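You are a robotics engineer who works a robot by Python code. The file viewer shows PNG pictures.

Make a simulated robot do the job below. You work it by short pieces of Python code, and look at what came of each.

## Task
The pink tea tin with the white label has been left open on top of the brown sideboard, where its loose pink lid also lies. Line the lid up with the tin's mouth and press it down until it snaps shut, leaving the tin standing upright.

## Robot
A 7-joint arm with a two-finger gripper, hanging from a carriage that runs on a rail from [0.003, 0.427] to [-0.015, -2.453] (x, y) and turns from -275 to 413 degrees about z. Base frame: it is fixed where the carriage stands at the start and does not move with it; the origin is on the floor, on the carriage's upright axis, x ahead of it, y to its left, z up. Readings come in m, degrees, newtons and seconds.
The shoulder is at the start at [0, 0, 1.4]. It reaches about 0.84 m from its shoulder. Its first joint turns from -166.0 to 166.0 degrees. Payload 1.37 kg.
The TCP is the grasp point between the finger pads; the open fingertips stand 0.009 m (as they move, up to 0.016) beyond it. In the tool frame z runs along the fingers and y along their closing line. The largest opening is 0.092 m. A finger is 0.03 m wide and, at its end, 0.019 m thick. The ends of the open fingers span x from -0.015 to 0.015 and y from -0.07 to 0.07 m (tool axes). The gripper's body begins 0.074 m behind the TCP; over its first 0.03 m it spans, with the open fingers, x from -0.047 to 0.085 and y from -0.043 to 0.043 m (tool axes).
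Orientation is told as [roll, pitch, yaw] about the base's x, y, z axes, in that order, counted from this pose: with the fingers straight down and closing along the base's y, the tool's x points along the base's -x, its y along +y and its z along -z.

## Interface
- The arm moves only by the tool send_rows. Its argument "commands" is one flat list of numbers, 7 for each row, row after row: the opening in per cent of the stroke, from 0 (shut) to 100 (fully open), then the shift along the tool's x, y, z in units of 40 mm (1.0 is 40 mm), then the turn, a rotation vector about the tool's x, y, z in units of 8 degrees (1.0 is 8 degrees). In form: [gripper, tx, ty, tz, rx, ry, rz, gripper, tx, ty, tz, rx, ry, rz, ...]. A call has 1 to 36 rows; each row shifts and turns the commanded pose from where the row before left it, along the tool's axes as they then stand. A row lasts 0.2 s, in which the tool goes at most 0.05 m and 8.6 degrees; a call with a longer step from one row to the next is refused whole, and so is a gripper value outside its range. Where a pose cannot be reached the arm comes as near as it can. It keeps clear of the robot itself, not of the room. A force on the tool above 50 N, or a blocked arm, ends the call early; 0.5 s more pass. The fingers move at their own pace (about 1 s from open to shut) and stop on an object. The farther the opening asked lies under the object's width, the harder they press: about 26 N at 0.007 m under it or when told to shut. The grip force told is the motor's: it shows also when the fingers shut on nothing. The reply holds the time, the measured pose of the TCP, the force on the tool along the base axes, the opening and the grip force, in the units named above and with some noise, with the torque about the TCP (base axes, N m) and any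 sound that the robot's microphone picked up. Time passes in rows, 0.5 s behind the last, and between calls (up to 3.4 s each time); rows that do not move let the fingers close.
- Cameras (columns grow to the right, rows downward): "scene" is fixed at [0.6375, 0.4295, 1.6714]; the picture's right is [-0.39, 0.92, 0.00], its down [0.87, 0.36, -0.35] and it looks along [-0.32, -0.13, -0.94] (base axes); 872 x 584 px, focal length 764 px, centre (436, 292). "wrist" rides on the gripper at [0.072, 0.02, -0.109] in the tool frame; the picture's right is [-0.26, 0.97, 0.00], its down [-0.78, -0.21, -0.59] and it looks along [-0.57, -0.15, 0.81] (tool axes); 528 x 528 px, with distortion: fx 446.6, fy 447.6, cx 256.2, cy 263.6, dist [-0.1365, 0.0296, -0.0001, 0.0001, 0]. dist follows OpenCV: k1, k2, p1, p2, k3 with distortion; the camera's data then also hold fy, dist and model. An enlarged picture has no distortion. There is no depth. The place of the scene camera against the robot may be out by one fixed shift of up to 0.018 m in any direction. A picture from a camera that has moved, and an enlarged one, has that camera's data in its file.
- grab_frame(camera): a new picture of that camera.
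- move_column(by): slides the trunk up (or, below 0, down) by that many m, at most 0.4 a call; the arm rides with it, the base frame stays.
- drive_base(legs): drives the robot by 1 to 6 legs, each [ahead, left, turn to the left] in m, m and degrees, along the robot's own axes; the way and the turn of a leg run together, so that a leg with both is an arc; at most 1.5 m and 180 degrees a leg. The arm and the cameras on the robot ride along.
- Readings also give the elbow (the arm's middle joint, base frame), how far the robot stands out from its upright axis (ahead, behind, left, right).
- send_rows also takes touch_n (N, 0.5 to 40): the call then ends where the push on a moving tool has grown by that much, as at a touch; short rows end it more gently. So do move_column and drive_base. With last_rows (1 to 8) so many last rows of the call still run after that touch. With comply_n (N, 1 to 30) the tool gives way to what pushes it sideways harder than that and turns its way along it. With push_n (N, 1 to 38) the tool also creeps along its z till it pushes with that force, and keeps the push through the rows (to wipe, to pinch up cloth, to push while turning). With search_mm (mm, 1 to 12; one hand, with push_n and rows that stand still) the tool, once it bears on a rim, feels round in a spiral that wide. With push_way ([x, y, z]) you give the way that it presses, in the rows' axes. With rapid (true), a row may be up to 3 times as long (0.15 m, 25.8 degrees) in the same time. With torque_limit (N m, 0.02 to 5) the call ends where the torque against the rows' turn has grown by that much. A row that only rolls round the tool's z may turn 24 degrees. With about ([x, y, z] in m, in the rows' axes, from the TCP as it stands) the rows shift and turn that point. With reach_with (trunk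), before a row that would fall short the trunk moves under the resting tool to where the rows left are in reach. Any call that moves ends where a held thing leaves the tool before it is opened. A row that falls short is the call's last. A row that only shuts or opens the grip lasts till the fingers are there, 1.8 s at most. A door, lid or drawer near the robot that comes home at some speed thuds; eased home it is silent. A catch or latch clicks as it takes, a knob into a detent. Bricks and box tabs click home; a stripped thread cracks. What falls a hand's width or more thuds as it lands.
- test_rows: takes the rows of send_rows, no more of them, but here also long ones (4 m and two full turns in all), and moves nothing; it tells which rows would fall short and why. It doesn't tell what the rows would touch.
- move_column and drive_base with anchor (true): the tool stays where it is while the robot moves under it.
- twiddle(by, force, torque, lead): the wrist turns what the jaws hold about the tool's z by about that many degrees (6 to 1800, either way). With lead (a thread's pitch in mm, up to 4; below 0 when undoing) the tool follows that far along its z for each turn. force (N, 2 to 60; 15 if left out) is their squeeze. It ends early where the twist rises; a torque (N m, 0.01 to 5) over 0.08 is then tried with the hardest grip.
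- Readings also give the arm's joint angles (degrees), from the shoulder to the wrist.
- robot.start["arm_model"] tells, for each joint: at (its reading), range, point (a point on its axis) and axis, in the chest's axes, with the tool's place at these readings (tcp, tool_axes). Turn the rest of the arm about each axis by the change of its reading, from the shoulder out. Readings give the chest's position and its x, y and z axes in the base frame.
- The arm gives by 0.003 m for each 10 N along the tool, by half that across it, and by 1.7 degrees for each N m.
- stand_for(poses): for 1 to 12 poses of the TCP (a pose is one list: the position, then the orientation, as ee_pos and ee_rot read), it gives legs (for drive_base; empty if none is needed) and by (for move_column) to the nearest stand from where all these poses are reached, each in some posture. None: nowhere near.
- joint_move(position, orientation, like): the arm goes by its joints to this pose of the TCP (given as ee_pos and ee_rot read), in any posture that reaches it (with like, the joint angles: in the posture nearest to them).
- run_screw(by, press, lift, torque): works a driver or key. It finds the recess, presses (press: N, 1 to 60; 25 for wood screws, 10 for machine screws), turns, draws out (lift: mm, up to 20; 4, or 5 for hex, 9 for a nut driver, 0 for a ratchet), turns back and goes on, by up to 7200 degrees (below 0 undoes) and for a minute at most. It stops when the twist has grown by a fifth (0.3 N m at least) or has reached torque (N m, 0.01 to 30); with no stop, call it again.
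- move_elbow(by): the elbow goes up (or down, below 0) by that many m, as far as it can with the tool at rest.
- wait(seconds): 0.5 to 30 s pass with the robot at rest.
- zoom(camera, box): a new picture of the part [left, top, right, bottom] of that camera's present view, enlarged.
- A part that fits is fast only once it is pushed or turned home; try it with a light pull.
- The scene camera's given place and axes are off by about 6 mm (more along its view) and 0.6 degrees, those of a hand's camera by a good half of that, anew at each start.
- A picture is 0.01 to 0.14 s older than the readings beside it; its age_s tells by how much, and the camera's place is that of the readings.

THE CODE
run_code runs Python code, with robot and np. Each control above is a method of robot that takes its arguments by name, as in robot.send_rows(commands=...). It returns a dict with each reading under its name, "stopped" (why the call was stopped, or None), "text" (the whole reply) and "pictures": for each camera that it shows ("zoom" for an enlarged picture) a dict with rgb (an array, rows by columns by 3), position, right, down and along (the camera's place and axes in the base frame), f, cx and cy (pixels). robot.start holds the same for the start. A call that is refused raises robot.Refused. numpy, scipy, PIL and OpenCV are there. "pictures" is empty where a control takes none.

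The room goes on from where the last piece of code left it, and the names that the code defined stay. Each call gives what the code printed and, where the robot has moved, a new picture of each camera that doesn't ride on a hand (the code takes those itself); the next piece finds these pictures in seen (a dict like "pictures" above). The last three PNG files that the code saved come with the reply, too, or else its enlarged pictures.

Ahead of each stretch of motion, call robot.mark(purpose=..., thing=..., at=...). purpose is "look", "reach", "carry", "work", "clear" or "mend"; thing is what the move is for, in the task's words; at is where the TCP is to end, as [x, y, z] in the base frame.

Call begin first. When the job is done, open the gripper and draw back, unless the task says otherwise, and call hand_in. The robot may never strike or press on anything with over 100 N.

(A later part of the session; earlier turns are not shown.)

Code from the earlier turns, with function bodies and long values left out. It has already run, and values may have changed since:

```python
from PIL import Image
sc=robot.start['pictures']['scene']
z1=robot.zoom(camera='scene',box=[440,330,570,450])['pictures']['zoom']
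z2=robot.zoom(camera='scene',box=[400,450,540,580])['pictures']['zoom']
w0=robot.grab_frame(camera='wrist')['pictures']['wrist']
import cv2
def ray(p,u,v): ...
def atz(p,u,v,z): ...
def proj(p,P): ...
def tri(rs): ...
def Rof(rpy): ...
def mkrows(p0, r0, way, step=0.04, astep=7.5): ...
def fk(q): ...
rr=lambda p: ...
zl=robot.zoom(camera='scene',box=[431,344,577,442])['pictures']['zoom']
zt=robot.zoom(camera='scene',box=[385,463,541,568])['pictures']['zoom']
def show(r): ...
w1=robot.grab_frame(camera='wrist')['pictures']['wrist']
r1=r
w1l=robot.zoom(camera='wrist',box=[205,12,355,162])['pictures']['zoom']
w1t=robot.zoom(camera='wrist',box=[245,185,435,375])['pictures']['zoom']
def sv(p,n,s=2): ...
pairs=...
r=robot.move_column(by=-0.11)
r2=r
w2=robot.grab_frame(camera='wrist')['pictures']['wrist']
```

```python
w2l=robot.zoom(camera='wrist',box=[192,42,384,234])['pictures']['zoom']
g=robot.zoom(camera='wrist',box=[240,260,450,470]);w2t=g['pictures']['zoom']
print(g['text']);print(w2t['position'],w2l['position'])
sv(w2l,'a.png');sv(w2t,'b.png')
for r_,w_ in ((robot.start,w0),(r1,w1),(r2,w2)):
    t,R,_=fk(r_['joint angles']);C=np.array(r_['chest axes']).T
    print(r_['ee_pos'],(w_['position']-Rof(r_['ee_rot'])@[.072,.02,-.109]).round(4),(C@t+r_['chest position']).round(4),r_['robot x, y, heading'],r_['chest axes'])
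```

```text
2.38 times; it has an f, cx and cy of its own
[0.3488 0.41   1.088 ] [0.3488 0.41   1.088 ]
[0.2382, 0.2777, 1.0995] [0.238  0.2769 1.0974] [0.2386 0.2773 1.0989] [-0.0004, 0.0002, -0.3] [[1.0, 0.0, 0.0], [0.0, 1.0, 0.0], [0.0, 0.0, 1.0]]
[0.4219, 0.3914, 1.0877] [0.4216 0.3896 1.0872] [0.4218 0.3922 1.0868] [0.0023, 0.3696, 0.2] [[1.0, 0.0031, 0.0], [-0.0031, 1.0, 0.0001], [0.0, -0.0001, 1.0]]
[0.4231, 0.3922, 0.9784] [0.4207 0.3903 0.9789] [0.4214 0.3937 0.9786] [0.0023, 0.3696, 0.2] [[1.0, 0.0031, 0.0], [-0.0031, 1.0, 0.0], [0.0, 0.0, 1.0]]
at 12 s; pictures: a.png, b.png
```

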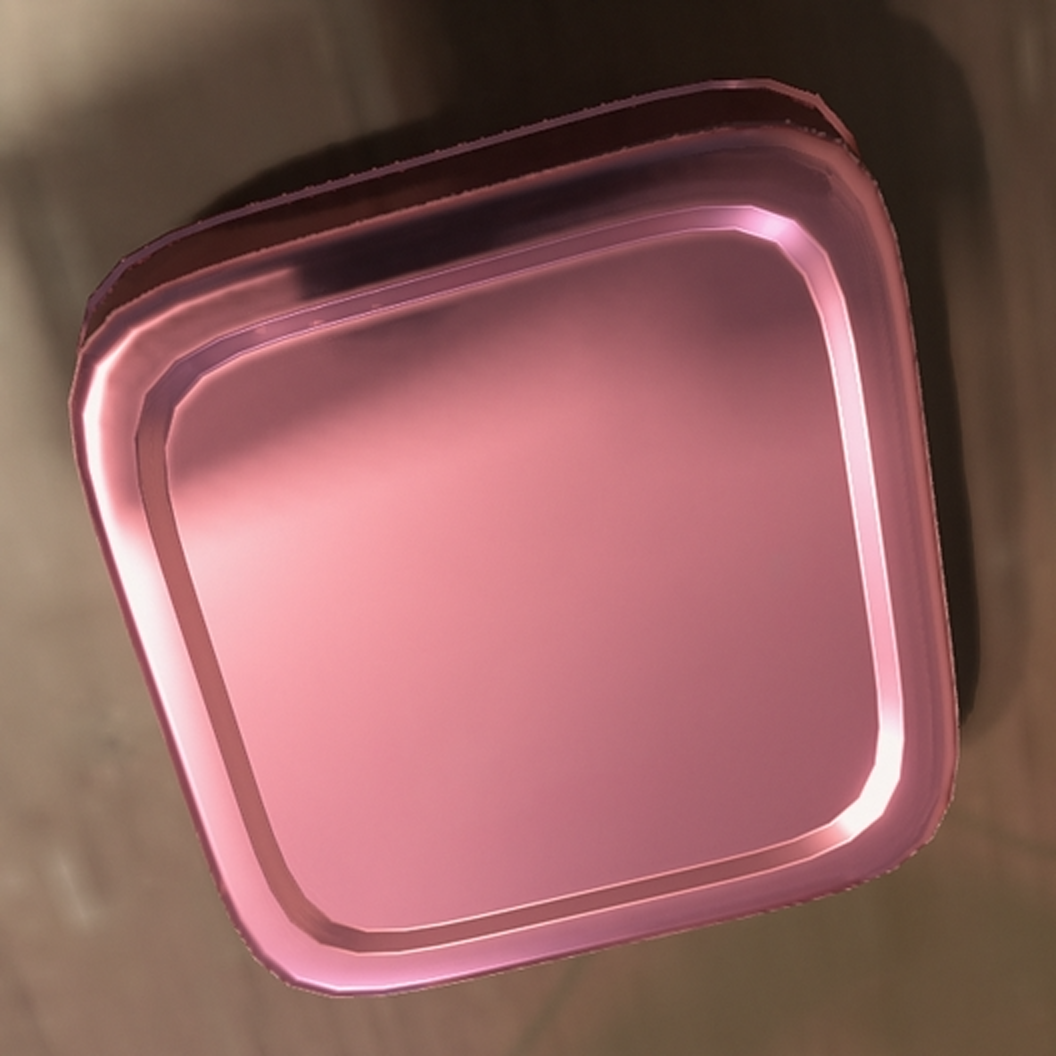

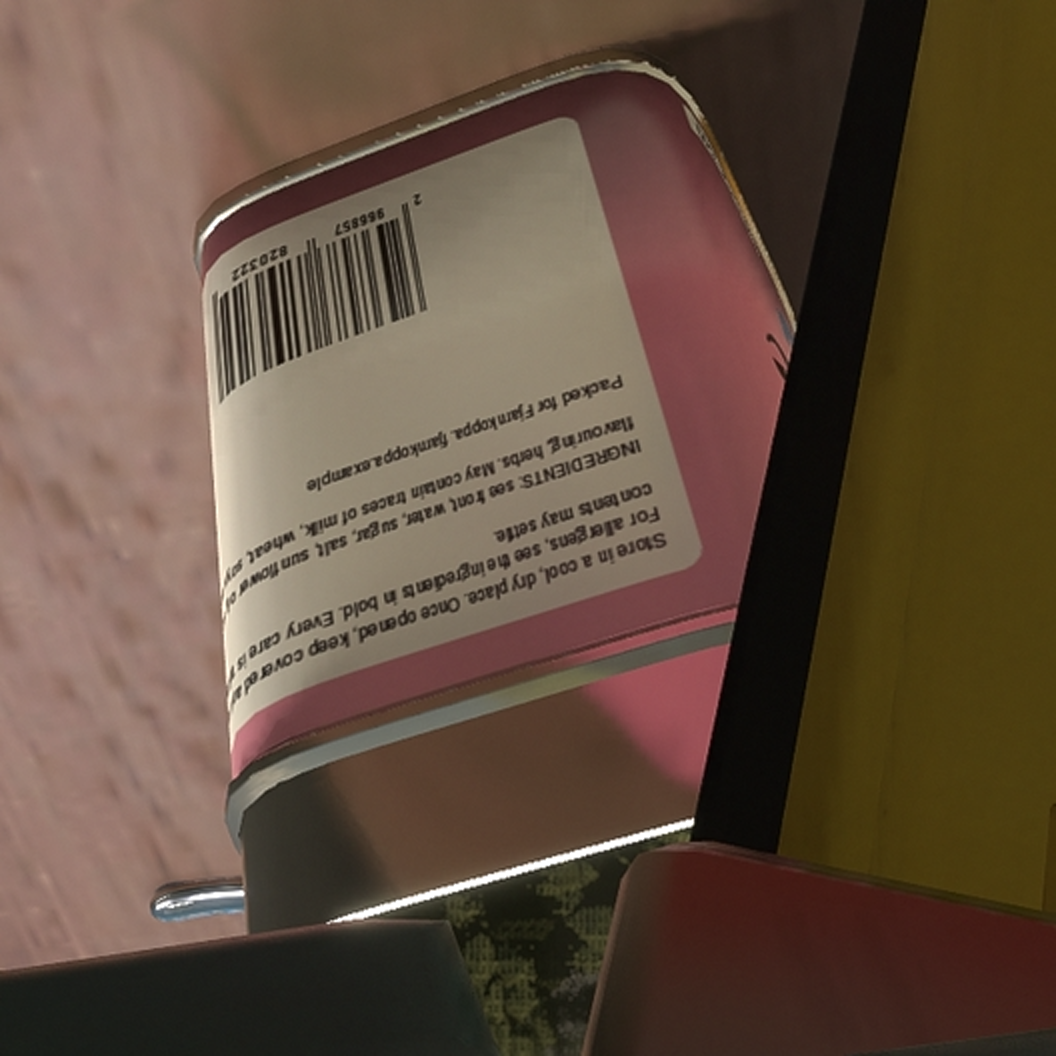

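```python
from scipy.optimize import least_squares
def sd(P,cx,cy,yaw,a,b,rc):
    c,s=np.cos(np.radians(yaw)),np.sin(np.radians(yaw))
    d=P[:,:2]-[cx,cy];x=abs(d[:,0]*c+d[:,1]*s)-(a-rc);y=abs(-d[:,0]*s+d[:,1]*c)-(b-rc)
    return np.hypot(np.maximum(x,0),np.maximum(y,0))+np.minimum(np.maximum(x,y),0)-rc
def fitsq(p,pts,z,s=2,yaw=0,rc=0.008):
    P=np.array([atz(p,u/s-(.25 if s==2 else 0),v/s-(.25 if s==2 else 0),z) for u,v in pts])
    f=least_squares(lambda x:sd(P,*x,rc)*1e3,[*P[:,:2].mean(0),yaw,.033,.033],x_scale=[.001,.001,1,.001,.001])
    return f.x.round(4),np.abs(f.fun).max().round(2)
i2=[(250,352),(450,296),(685,232),(822,310),(850,510),(877,720),(795,839),(600,885),(425,925),(170,505),(215,670),(268,845)]
i1=[(280,334),(460,283),(655,226),(774,305),(805,490),(836,690),(755,808),(590,852),(425,893),(203,472),(248,645),(297,817)]
i0=[(410,141),(560,203),(588,262),(528,425),(470,456),(305,391),(270,330),(335,172)]
for z in (.85,.855,.86,.865,.87):
    print(z,fitsq(w1l,i1,z),fitsq(w2l,i2,z),fitsq(z1,i0,z,1))
t1=[(280,634),(440,573),(595,513),(770,575),(810,675),(855,775),(810,879),(660,929),(505,982),(350,945),(285,845),(222,747)]
t0=[(246,140),(205,360),(335,79),(540,118),(602,210),(568,435),(275,454),(480,491)]
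for z in (.955,.96,.965,.97): print(z,fitsq(w1t,t1,z,2,12),fitsq(z2,t0,z,1,12))
for a,b in [((353,175),(417,200)),((357,248),(425,310)),((512,271),(619,381)),((537,366),(661,540)),((256,377),(310,485))]:
    print(tri([ray(w1t,a[0]/2,a[1]/2),ray(w2t,b[0]/2,b[1]/2)]))
```

```text
0.85 (array([ 0.4423,  0.4036, -0.3625,  0.0324,  0.0326]), np.float64(0.17)) (array([ 0.4454,  0.404 , -0.4367,  0.0337,  0.0342]), np.float64(0.45)) (array([0.4354, 0.4252, 0.2627, 0.0311, 0.0302]), np.float64(0.27))
0.855 (array([ 0.441 ,  0.4037, -0.3625,  0.0319,  0.0321]), np.float64(0.16)) (array([ 0.4433,  0.4041, -0.4367,  0.033 ,  0.0335]), np.float64(0.44)) (array([0.4366, 0.4253, 0.2627, 0.0309, 0.0301]), np.float64(0.27))
0.86 (array([ 0.4396,  0.4037, -0.3625,  0.0315,  0.0316]), np.float64(0.16)) (array([ 0.4413,  0.4043, -0.4367,  0.0323,  0.0327]), np.float64(0.43)) (array([0.4378, 0.4253, 0.2627, 0.0307, 0.0299]), np.float64(0.27))
0.865 (array([ 0.4383,  0.4038, -0.3625,  0.031 ,  0.0311]), np.float64(0.16)) (array([ 0.4393,  0.4044, -0.4367,  0.0316,  0.032 ]), np.float64(0.42)) (array([0.439 , 0.4253, 0.2627, 0.0305, 0.0297]), np.float64(0.27))
0.87 (array([ 0.437 ,  0.4039, -0.3625,  0.0305,  0.0307]), np.float64(0.16)) (array([ 0.4372,  0.4045, -0.4367,  0.0309,  0.0313]), np.float64(0.41)) (array([0.4403, 0.4253, 0.2627, 0.0303, 0.0295]), np.float64(0.27))
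0.955 (array([ 0.5911,  0.4133, 12.3571,  0.0386,  0.0378]), np.float64(0.33)) (array([ 0.5804,  0.4321, 12.3638,  0.0368,  0.0367]), np.float64(0.25))
0.96 (array([ 0.5861,  0.4132, 12.3571,  0.0378,  0.037 ]), np.float64(0.33)) (array([ 0.5808,  0.4321, 12.3638,  0.0365,  0.0364]), np.float64(0.25))
0.965 (array([ 0.5811,  0.4131, 12.3571,  0.037 ,  0.0363]), np.float64(0.32)) (array([ 0.5812,  0.4321, 12.3638,  0.0362,  0.0362]), np.float64(0.25))
0.97 (array([ 0.5761,  0.4131, 12.3571,  0.0362,  0.0355]), np.float64(0.31)) (array([ 0.5816,  0.4321, 12.3638,  0.036 ,  0.0359]), np.float64(0.25))
(array([0.54098946, 0.40511147, 0.87298273]), [np.float64(0.0005284401287523751), np.float64(0.000528440128752356)])
(array([0.54138638, 0.40354062, 0.89311177]), [np.float64(0.0004347635824359017), np.float64(0.00043476358243584875)])
(array([0.53665005, 0.42391809, 0.91502485]), [np.float64(0.00045717194567677596), np.float64(0.0004571719456767695)])
(array([0.53644433, 0.42363794, 0.93834365]), [np.float64(0.0004269738681927713), np.float64(0.0004269738681926517)])
(array([0.54536522, 0.38605939, 0.91447861]), [np.float64(0.0004534039929510465), np.float64(0.0004534039929511987)])
at 12 s; pictures: none, as the robot has not moved
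```

```python
def rect(p,c,z,half,res=0.0001,yaw=0):
    n=int(round(2*half/res));g=(np.arange(n)-(n-1)/2)*res
    Y,X=np.meshgrid(g,g)  # cols -> +y, rows -> +x
    cs,sn=np.cos(np.radians(yaw)),np.sin(np.radians(yaw))
    P=np.c_[(c[0]+X*cs-Y*sn).ravel(),(c[1]+X*sn+Y*cs).ravel(),np.full(n*n,z)]
    uv=proj(p,P).astype(np.float32)
    return cv2.remap(p['rgb'],uv[:,0].reshape(n,n),uv[:,1].reshape(n,n),cv2.INTER_CUBIC)
A=rect(w1l,(.437,.404),.87,.05,.0002);B=rect(w2l,(.437,.404),.87,.05,.0002);C=rect(zl,(.4403,.4253),.87,.05,.0002)
Image.fromarray(np.hstack([A,B,C])).save('a.png')
A=rect(w1,(.46,.42),.85,.13,.0005);B=rect(w2,(.46,.42),.85,.13,.0005);C=rect(sc,(.46,.44),.85,.13,.0005)
Image.fromarray(np.hstack([A,B,C])).save('b.png')
```

```text
at 12 s; pictures: a.png, b.png
```

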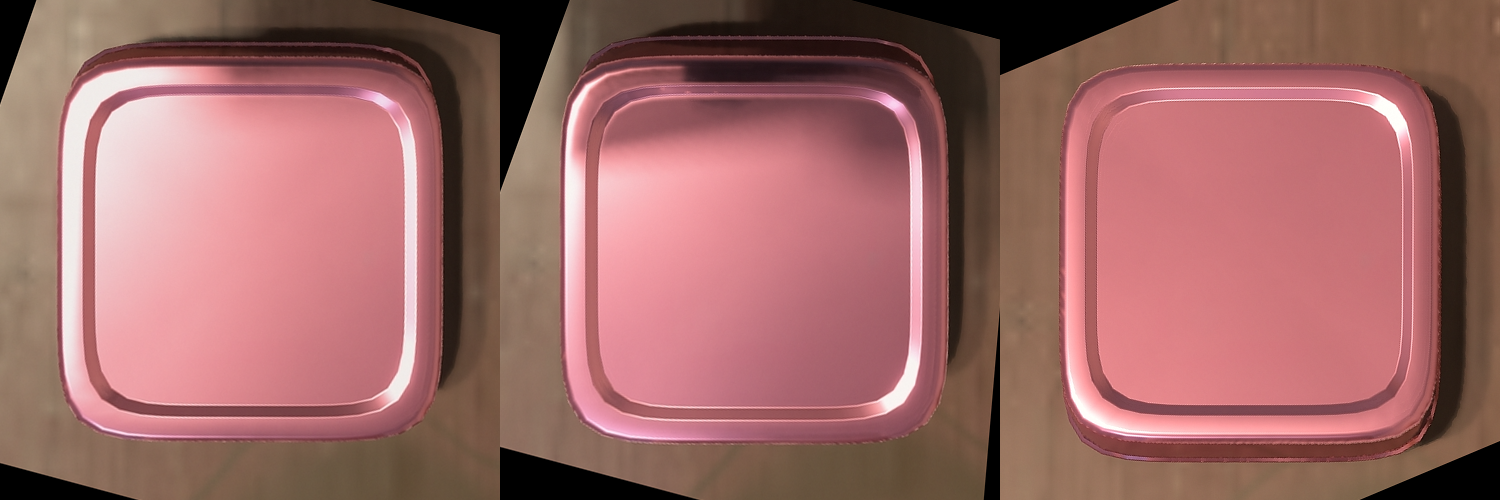

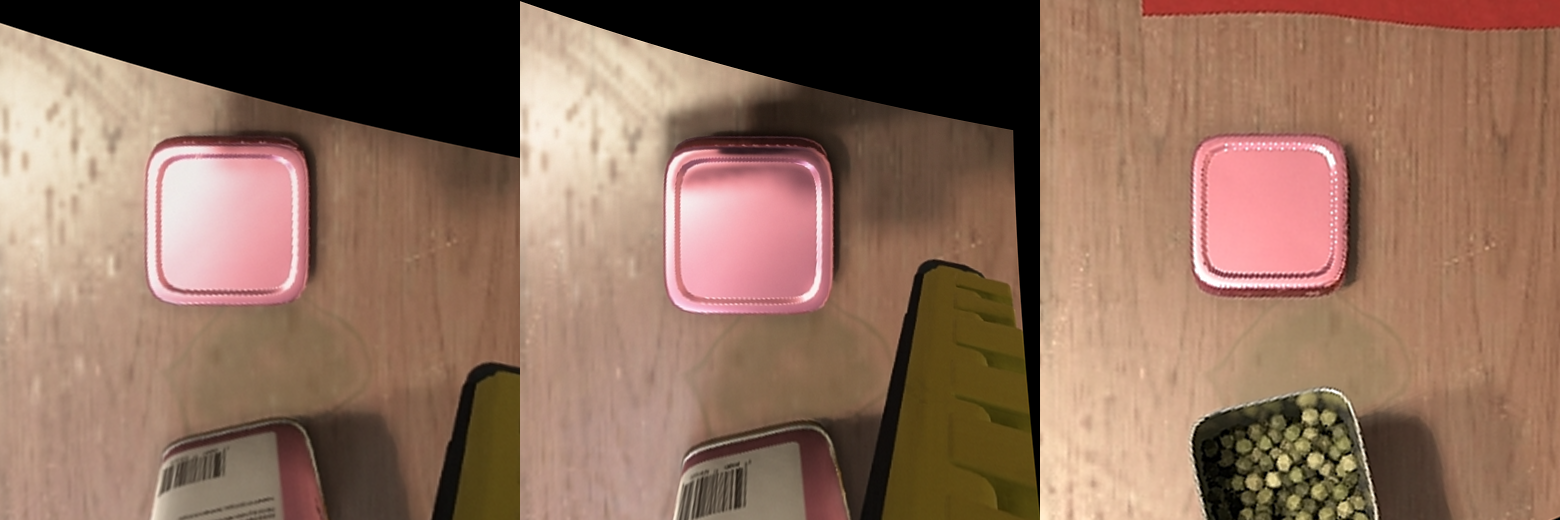

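```python
Rt=Rof(r2['ee_rot'])
wt=dict(w2);wt['position']=np.array([.072,.02,-.109])
for k in('right','down','along'): wt[k]=Rt.T@w2[k]
print(wt['right'],wt['down'],wt['along'])
def atx(p,u,v,x):
    o,d=ray(p,u,v); return o+d*(x-o[0])/d[0]
for nm,pts in (('R',[(885,300),(850,480),(810,660),(765,858)]),('L',[(135,490),(143,600),(155,750),(170,945)])):
    for u,v in pts: print(nm,[atx(wt,u/2,v/2,x).round(4).tolist() for x in (0.015,0.011)])
for u,v in [(138,487),(207,597),(240,760),(278,935)]: print('Lfar',atx(wt,u/2,v/2,-.015).round(4))
sv(robot.zoom(camera='wrist',box=[0,220,200,420])['pictures']['zoom'],'a.png',1.5)
sv(robot.zoom(camera='wrist',box=[378,120,528,270])['pictures']['zoom'],'b.png',1.5)
sv(robot.zoom(camera='scene',box=[420,270,600,440])['pictures']['zoom'],'c.png',1.5)
```

```text
[-2.60271229e-01  9.65597363e-01 -7.54259908e-04] [-0.7792407  -0.21052493 -0.59036093] [-0.57017863 -0.15308631  0.80710608]
R [[0.015, 0.058, 0.0057], [0.011, 0.0607, 0.0137]]
R [[0.015, 0.0409, -0.033], [0.011, 0.0424, -0.0276]]
R [[0.015, 0.0305, -0.0563], [0.011, 0.0312, -0.0526]]
R [[0.015, 0.0229, -0.0738], [0.011, 0.0231, -0.0713]]
L [[0.015, -0.0556, 0.0029], [0.011, -0.0609, 0.0107]]
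L [[0.015, -0.043, -0.0267], [0.011, -0.0474, -0.0209]]
L [[0.015, -0.0321, -0.0526], [0.011, -0.0358, -0.0486]]
L [[0.015, -0.0234, -0.0742], [0.011, -0.0265, -0.0718]]
Lfar [-0.015  -0.095   0.0629]
Lfar [-0.015  -0.0612  0.0132]
Lfar [-0.015  -0.0438 -0.0277]
Lfar [-0.015  -0.0317 -0.0561]
at 12 s; pictures: a.png, b.png, c.png
```

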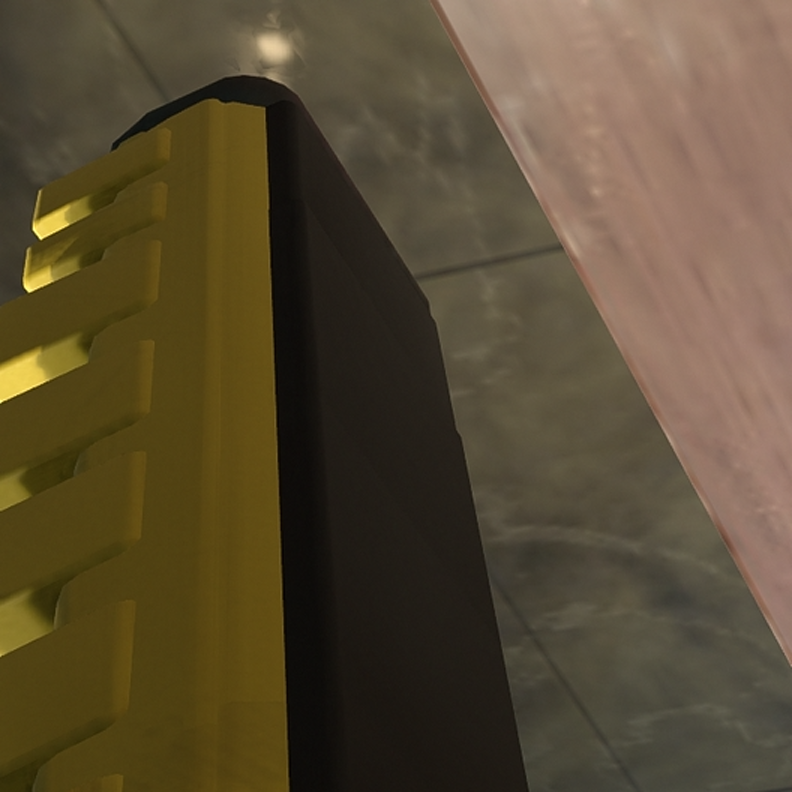

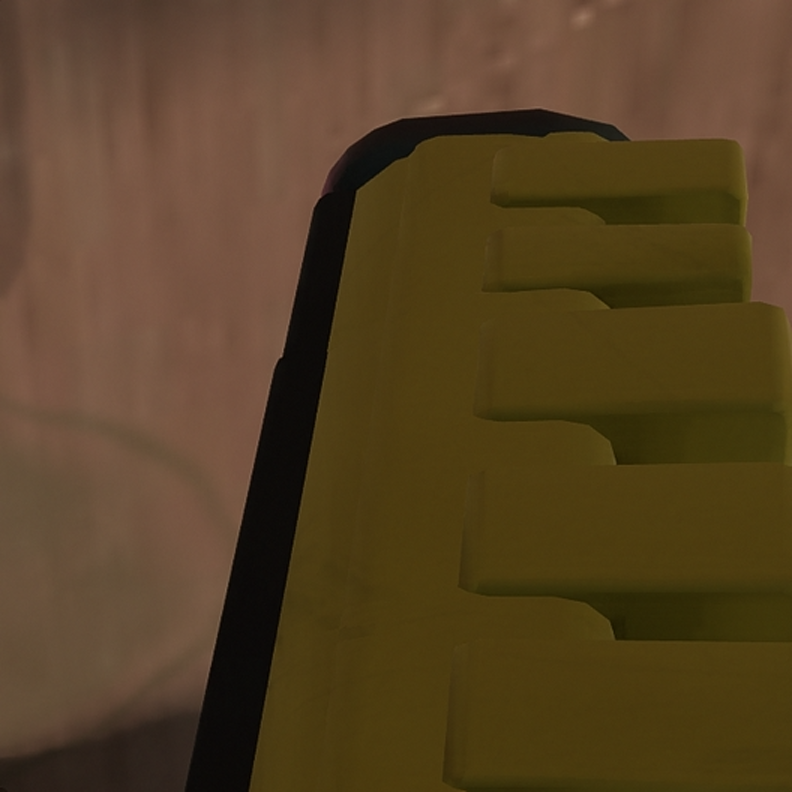

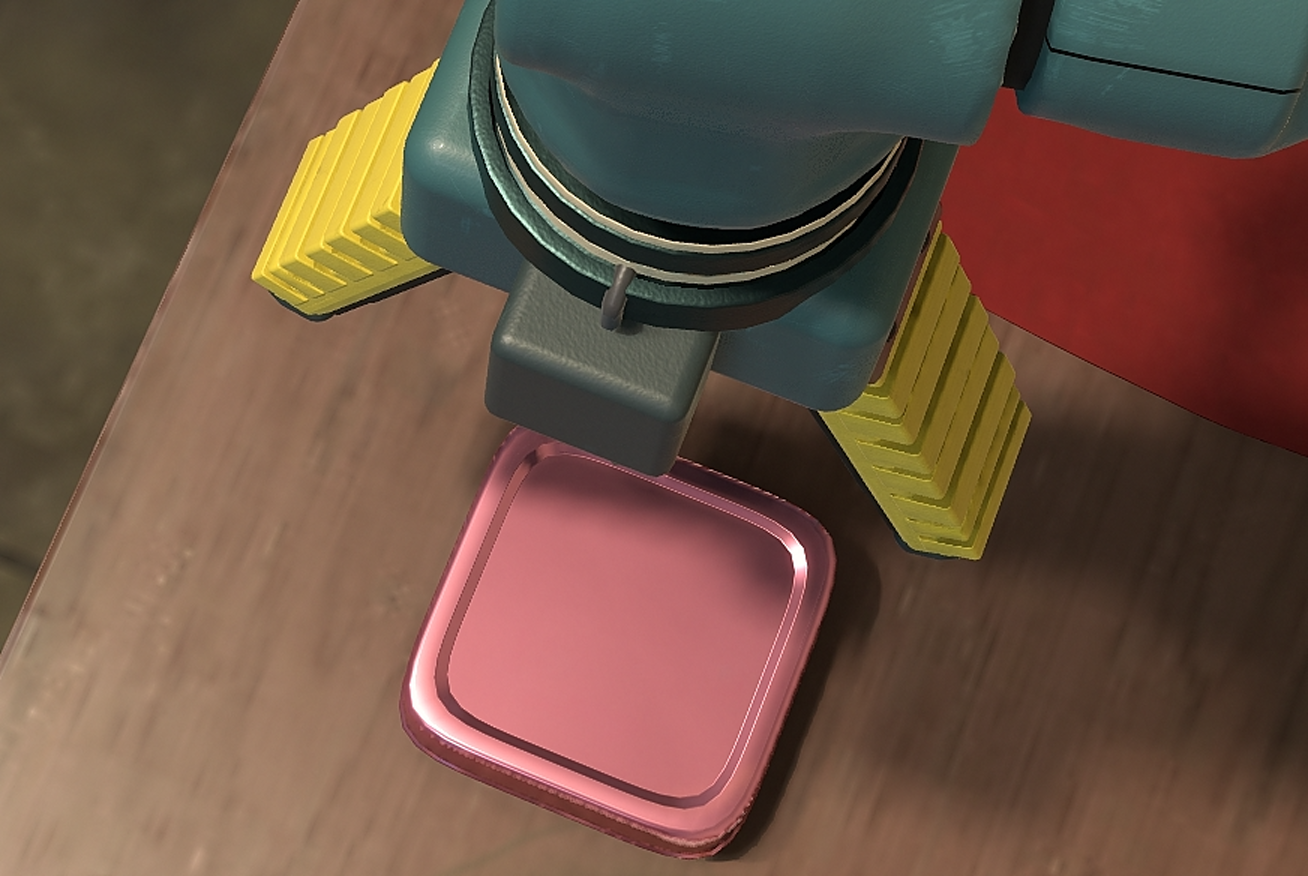

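```python
cur=[np.array([0.422,0.392,0.978]),[0,0.05,0.2]]
def go(way,step=0.04,astep=7.5,**kw):
    global cur
    r=robot.send_rows(commands=mkrows(cur[0],cur[1],way,step,astep),**kw)
    cur=[np.array(way[-1][0],float),list(way[-1][1])]
    if r['stopped']: cur[0]=np.array(r['ee_pos'])
    show(r);return r
robot.mark(purpose='reach',thing='pink lid',at=[0.436,0.4045,0.90])
r3=go([([0.436,0.4045,0.90],[0,0,0],100)],step=0.025)
w3=robot.grab_frame(camera='wrist')['pictures']['wrist'];print(w3['position'])
w3l=robot.zoom(camera='wrist',box=[100,40,430,370])['pictures']['zoom']
sv(w3,'a.png')
Image.fromarray(np.hstack([rect(p,(.436,.404),.875,.05,.0002) for p in (w1l,w2l,w3l)])).save('b.png')
```

```text
{'stopped': None, 'clock': 12.8, 'ee_pos': [0.4365, 0.4042, 0.8998], 'ee_rot': [0.0, 0.2, 0.2], 'ft_force': [-0.2, -0.4, 0.4], 'torque': [-0.01, 0.01, 0.02], 'gripper_width': 0.0916, 'gripper_force': 0.0, 'joint angles': [-12.3, -6.5, 72.1, 34.7, 0.0, -100.4, 12.3], 'chest position': [0.0019, 0.3709, 1.2919]}
joints allow a turn about the tool's z of [160.0, -180.0]
[0.3641 0.4225 1.0092]
at 13 s; pictures: scene, a.png, b.png
```

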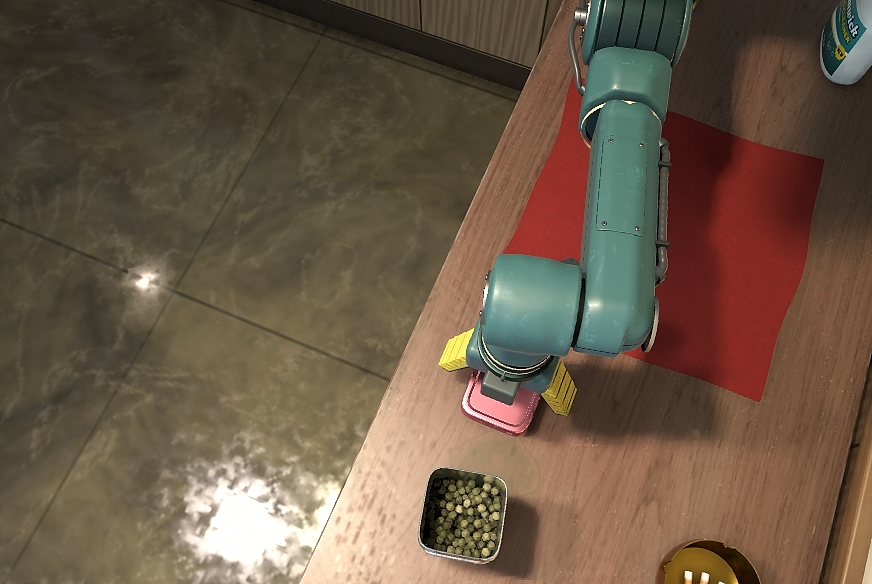

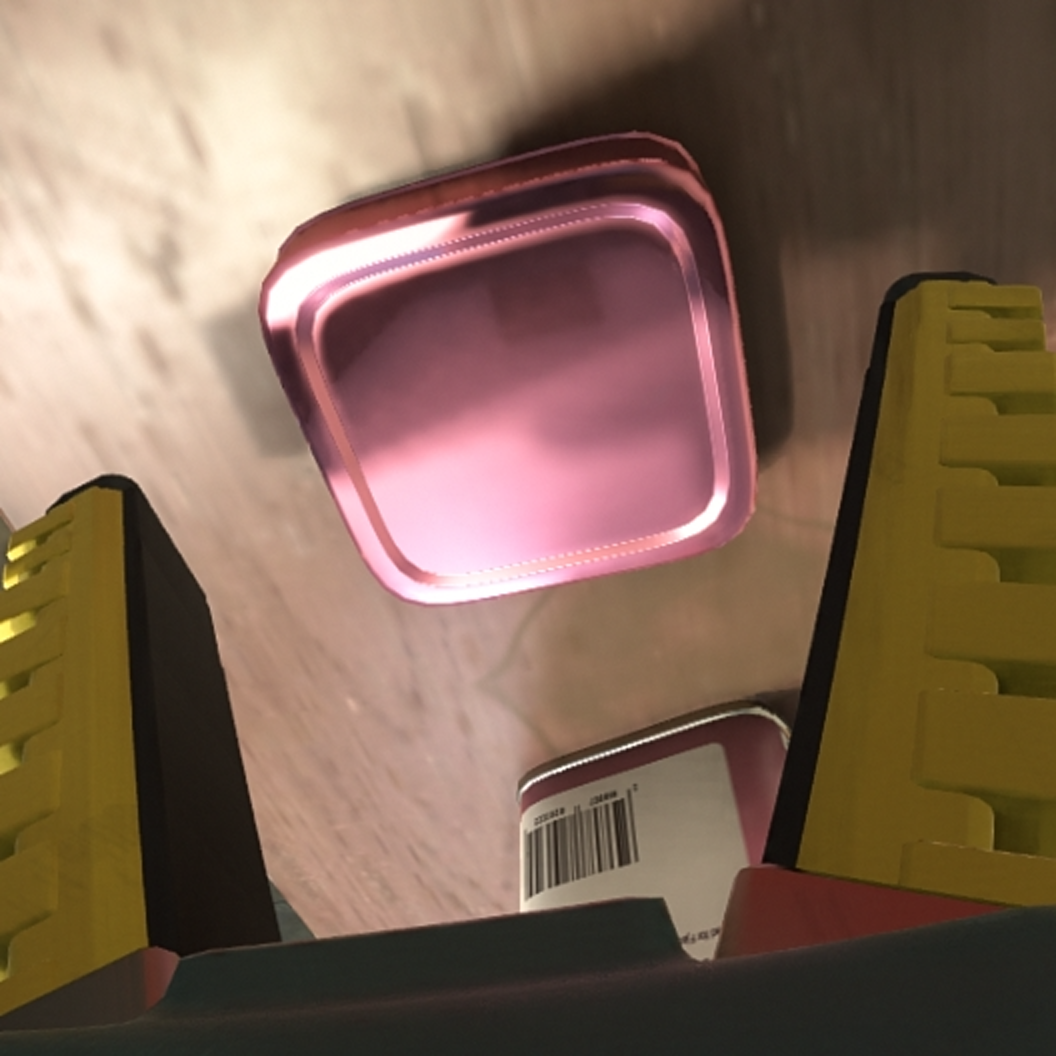

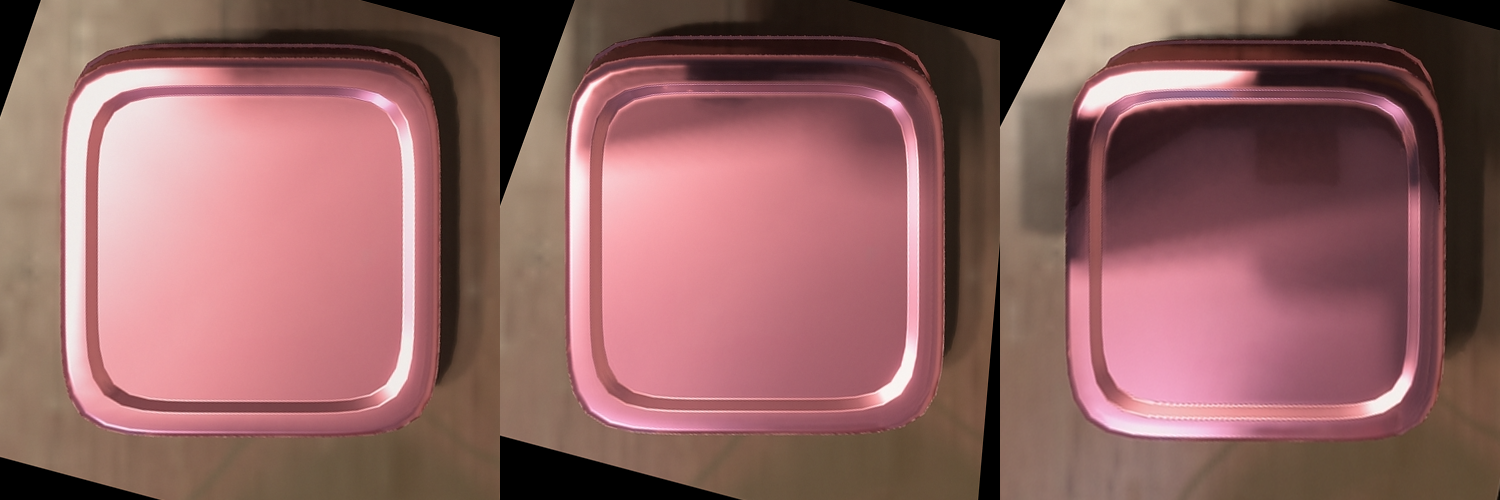

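```python
robot.mark(purpose='reach',thing='pink lid',at=[0.436,0.4055,0.874])
r4=go([([0.436,0.4055,0.874],[0,0,0],100)],step=0.01,touch_n=5)
w4=robot.grab_frame(camera='wrist')['pictures']['wrist'];print(w4['position'])
w4l=robot.zoom(camera='wrist',box=[60,40,440,420])['pictures']['zoom']
if not r4['stopped']:
    r5=robot.send_rows(commands=[80,0,0,0,0,0,0, 50,0,0,0,0,0,0, 50,0,0,0,0,0,0]);show(r5)
    w5=robot.grab_frame(camera='wrist')['pictures']['wrist'];print(w5['position'])
    w5l=robot.zoom(camera='wrist',box=[60,40,440,420])['pictures']['zoom']
    sv(w5,'a.png')
    Image.fromarray(np.hstack([rect(p,(.436,.404),.875,.05,.0002) for p in (w3l,w4l,w5l)])).save('b.png')
```

```text
{'stopped': None, 'clock': 14.2, 'ee_pos': [0.4355, 0.4026, 0.8731], 'ee_rot': [0.0, 0.1, 0.2], 'ft_force': [-1.0, 0.7, 0.1], 'torque': [0.02, 0.0, 0.01], 'gripper_width': 0.0916, 'gripper_force': 0.1, 'joint angles': [-12.3, -6.2, 69.1, 33.8, 0.0, -96.7, 12.3], 'chest position': [0.0018, 0.3709, 1.2919]}
joints allow a turn about the tool's z of [160.0, -180.0]
[0.3631 0.4226 0.9807]
{'stopped': None, 'clock': 15.8, 'ee_pos': [0.4373, 0.4031, 0.8746], 'ee_rot': [0.0, 0.0, 0.2], 'ft_force': [-0.7, 0.2, 3.1], 'torque': [0.01, 0.05, -0.01], 'gripper_width': 0.0656, 'gripper_force': 27.9, 'joint angles': [-12.4, -6.3, 69.3, 34.0, -0.1, -96.9, 12.4], 'chest position': [0.0018, 0.3709, 1.2919]}
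mean force [-0.57, 0.08, 1.3]
joints allow a turn about the tool's z of [160.0, -180.0]
[0.3625 0.4224 0.9833]
at 16 s; pictures: scene, a.png, b.png
```

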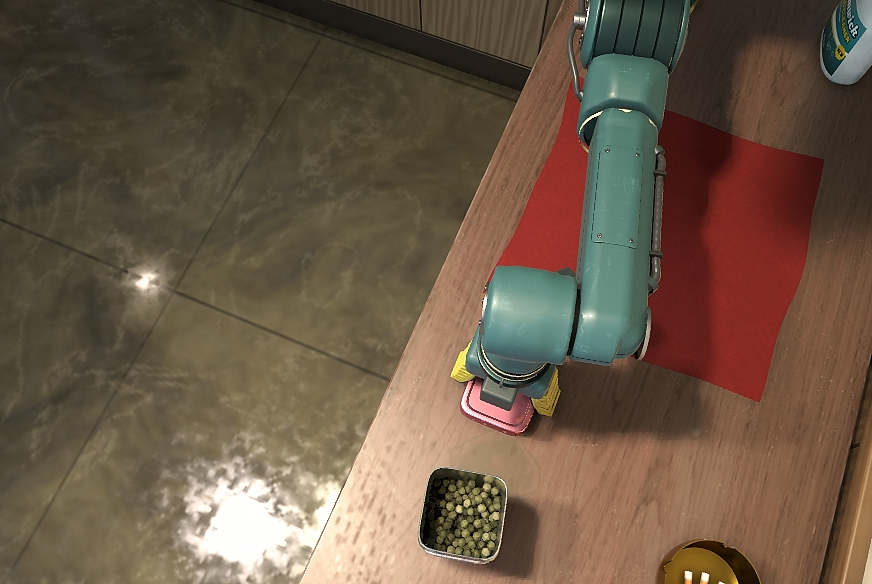

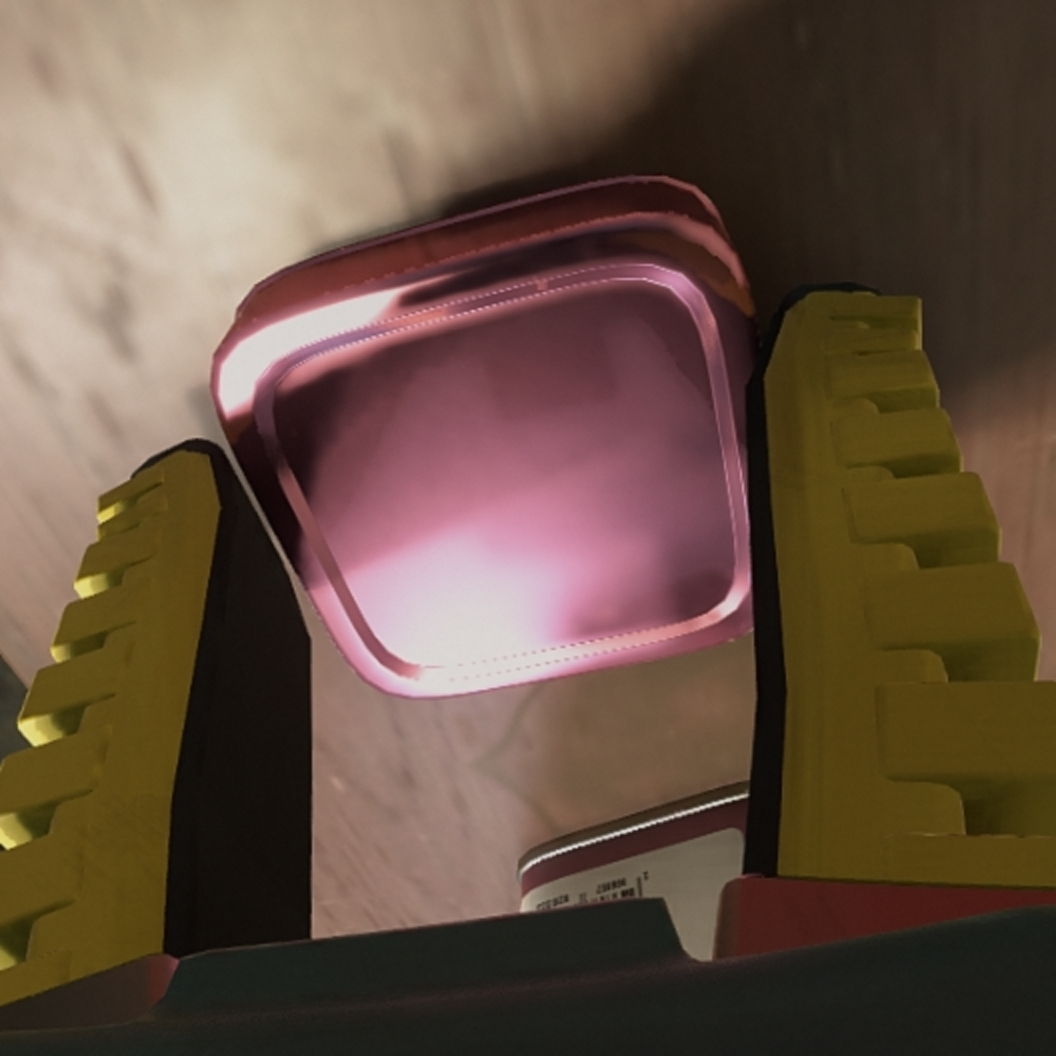

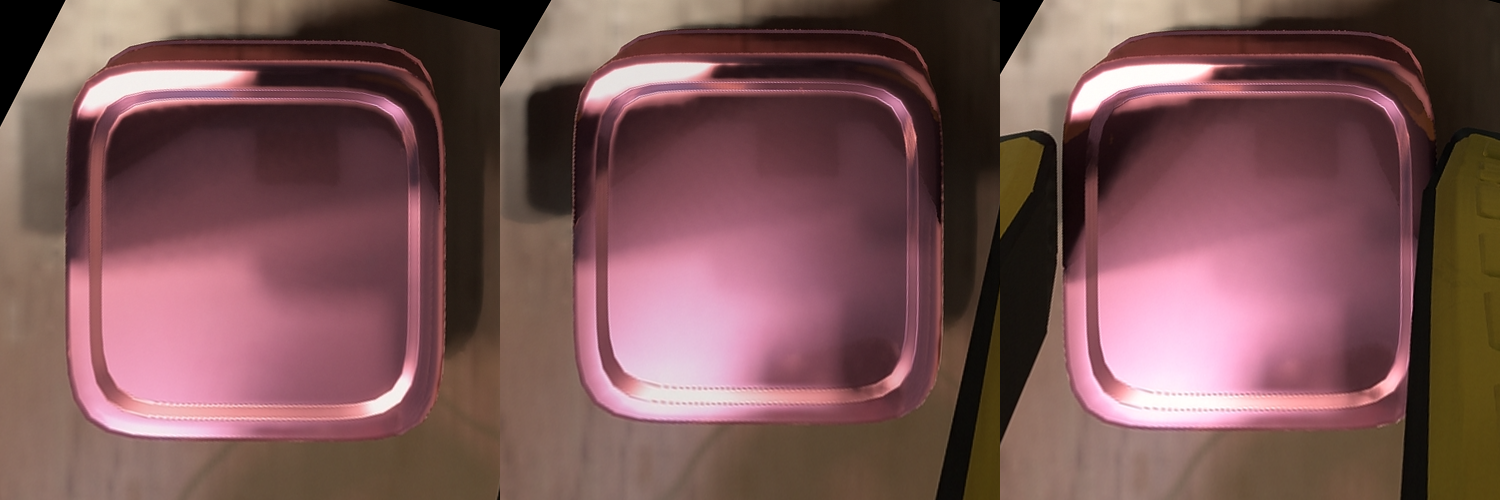

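```python
cur=[np.array([0.436,0.4038,0.874]),[0,0.05,0.2]]
way=[([0.436,0.404,0.89],[0,0,0.2],50,2),([0.438,0.404,0.94],[0,0,1.5],50),([0.448,0.405,0.985],[0,0,3.5],50),([0.465,0.406,1.008],[0,0,5],50),([0.49,0.407,1.02],[0,0,7],50),([0.565,0.412,1.022],[0,0,11.6],50),([0.578,0.413,1.02],[0,0,12.4],50)]
t=robot.test_rows(commands=mkrows(cur[0],cur[1],way,0.03));print(t['text'])
if 'would fall short' not in t['text']:
    robot.mark(purpose='carry',thing='pink lid',at=[0.578,0.413,1.02])
    r6=go(way,step=0.03)
    w6=robot.grab_frame(camera='wrist')['pictures']['wrist'];print(w6['position'])
    w6l=robot.zoom(camera='wrist',box=[60,0,440,380])['pictures']['zoom']
    w6t=robot.zoom(camera='wrist',box=[110,0,370,260])['pictures']['zoom']
    sv(w6,'a.png');sv(w6t,'b.png')
```

```text
every row is in reach
{'stopped': None, 'clock': 19.1, 'ee_pos': [0.5759, 0.4131, 1.0201], 'ee_rot': [0.1, -0.2, 11.8], 'ft_force': [-0.9, 0.5, -0.1], 'torque': [-0.03, 0.02, -0.02], 'gripper_width': 0.065, 'gripper_force': 28.5, 'joint angles': [-10.1, 51.7, 36.1, 13.6, 0.1, -101.1, -1.5], 'chest position': [0.0021, 0.369, 1.2897]}
joints allow a turn about the tool's z of [170.0, -170.0]
[0.5013 0.4158 1.129 ]
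at 19 s; pictures: scene, a.png, b.png
```

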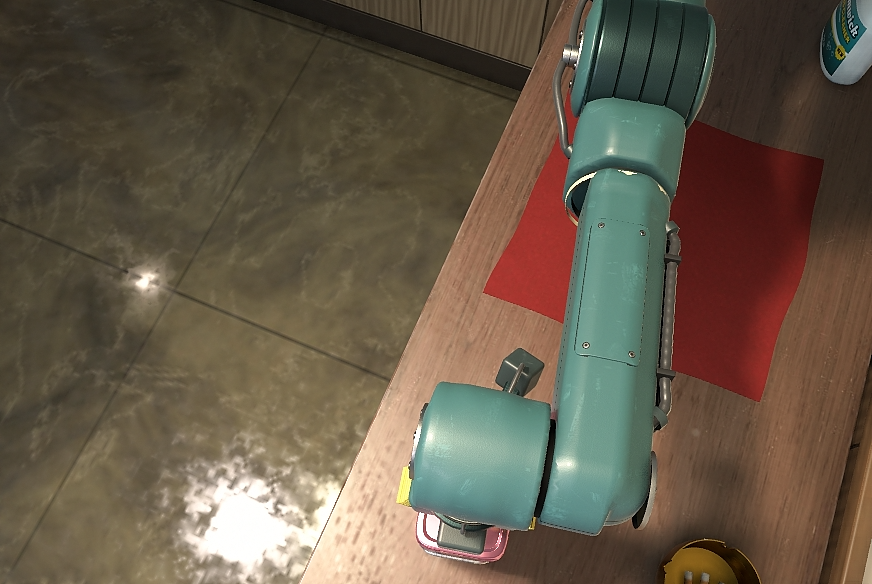

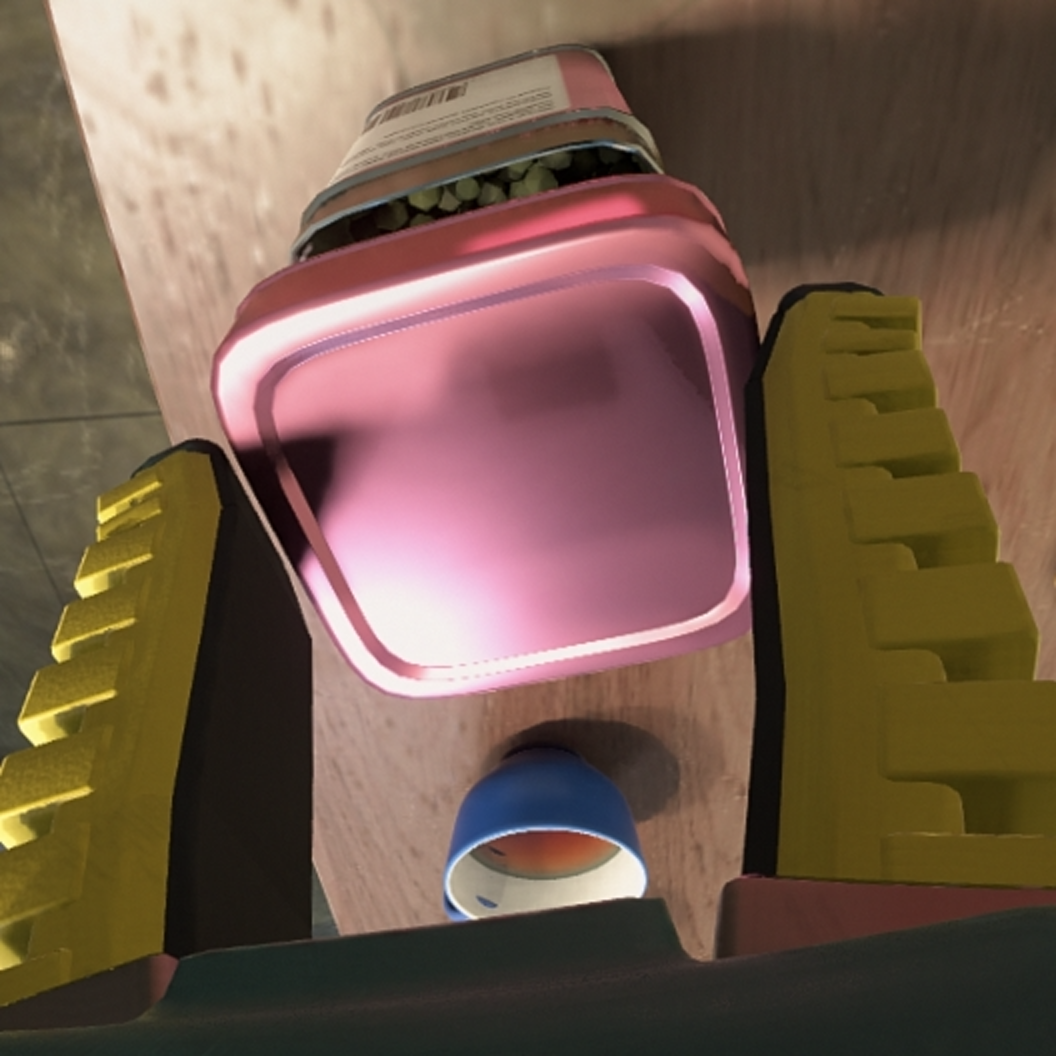

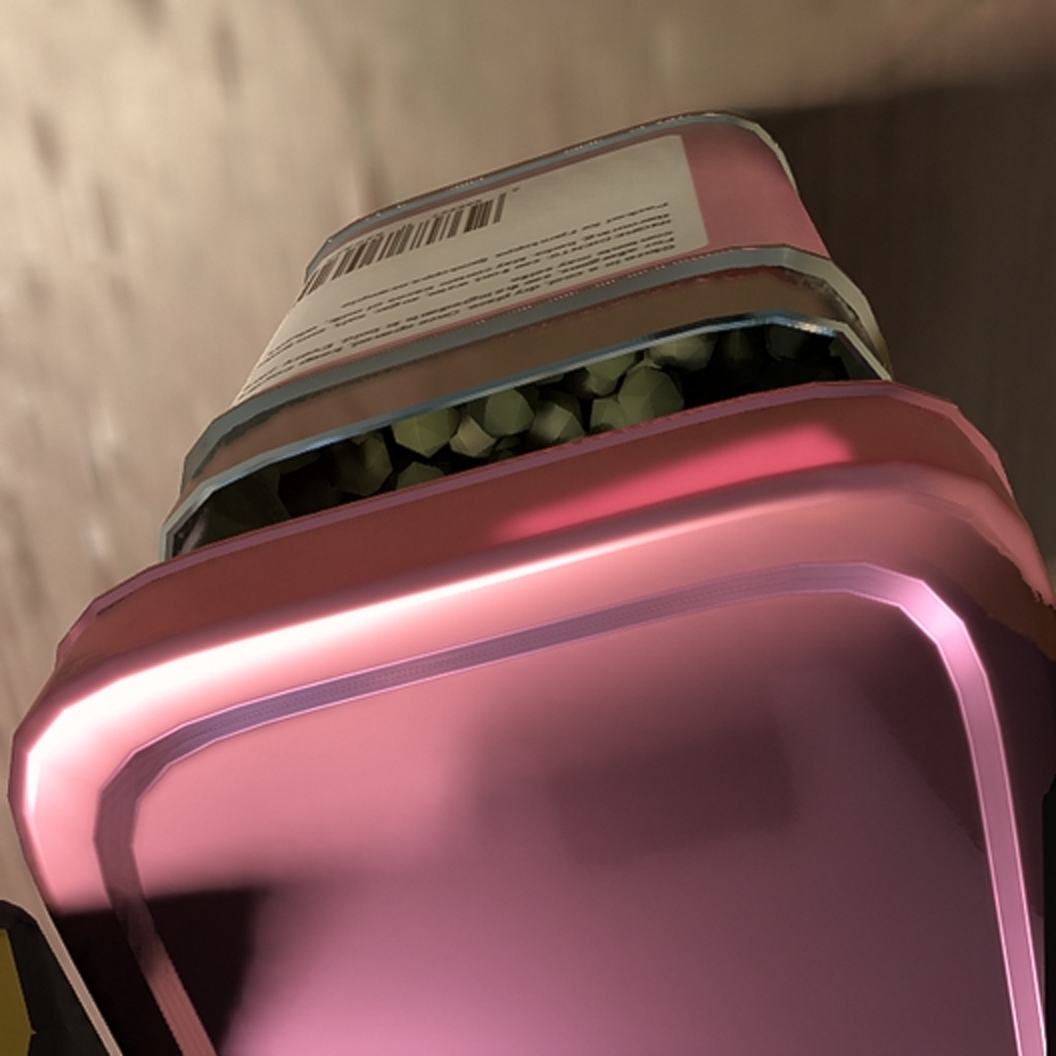

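```python
s6=robot.zoom(camera='scene',box=[385,473,541,578])['pictures']['zoom'];sv(s6,'c.png',1.5)
w6a=robot.zoom(camera='wrist',box=[135,10,345,220])['pictures']['zoom']
def rr_(a,rc,n):
    pts=[]
    for k,(sx,sy) in enumerate([(1,1),(-1,1),(-1,-1),(1,-1)]):
        for t in np.linspace(k*90,k*90+90,n+1):
            pts.append([sx*(a-rc)+rc*np.cos(np.radians(t)),sy*(a-rc)+rc*np.sin(np.radians(t))])
    return np.array(pts)
def grid(im,res=0.0002):
    im=im.copy();n=im.shape[0]
    cv2.line(im,(n//2,0),(n//2,n),(0,255,0),1);cv2.line(im,(0,n//2),(n,n//2),(0,255,0),1);return im
c=(.577,.413)
ims=[rect(w1t,c,.968,.05,.0002,12.4),rect(w6a,c,.968,.05,.0002,12.4),rect(w6l,c,1.020,.05,.0002,12.4)]
c2=(.5814,.4321)
ims2=[rect(zt,c2,.968,.05,.0002,12.4),rect(s6,c2,.968,.05,.0002,12.4),rect(s6,c2,1.020,.05,.0002,12.4)]
Image.fromarray(np.vstack([np.hstack([grid(i) for i in ims]),np.hstack([grid(i) for i in ims2])])).save('a.png')
print({k:v for k,v in w6.items() if k!='rgb'})
```

```text
{'position': array([0.5013, 0.4158, 1.129 ]), 'right': array([0.0596, 0.9982, 0.0034]), 'down': array([ 0.8049, -0.05  ,  0.5914]), 'along': array([ 0.5905, -0.0325, -0.8063]), 'f': 446.6, 'cx': 256.2, 'cy': 263.6, 'fy': 447.6, 'dist': array([-1.365e-01,  2.960e-02, -1.000e-04,  1.000e-04,  0.000e+00]), 'model': 'radial', 'age_s': 0.02}
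at 19 s; pictures: c.png, a.png
```

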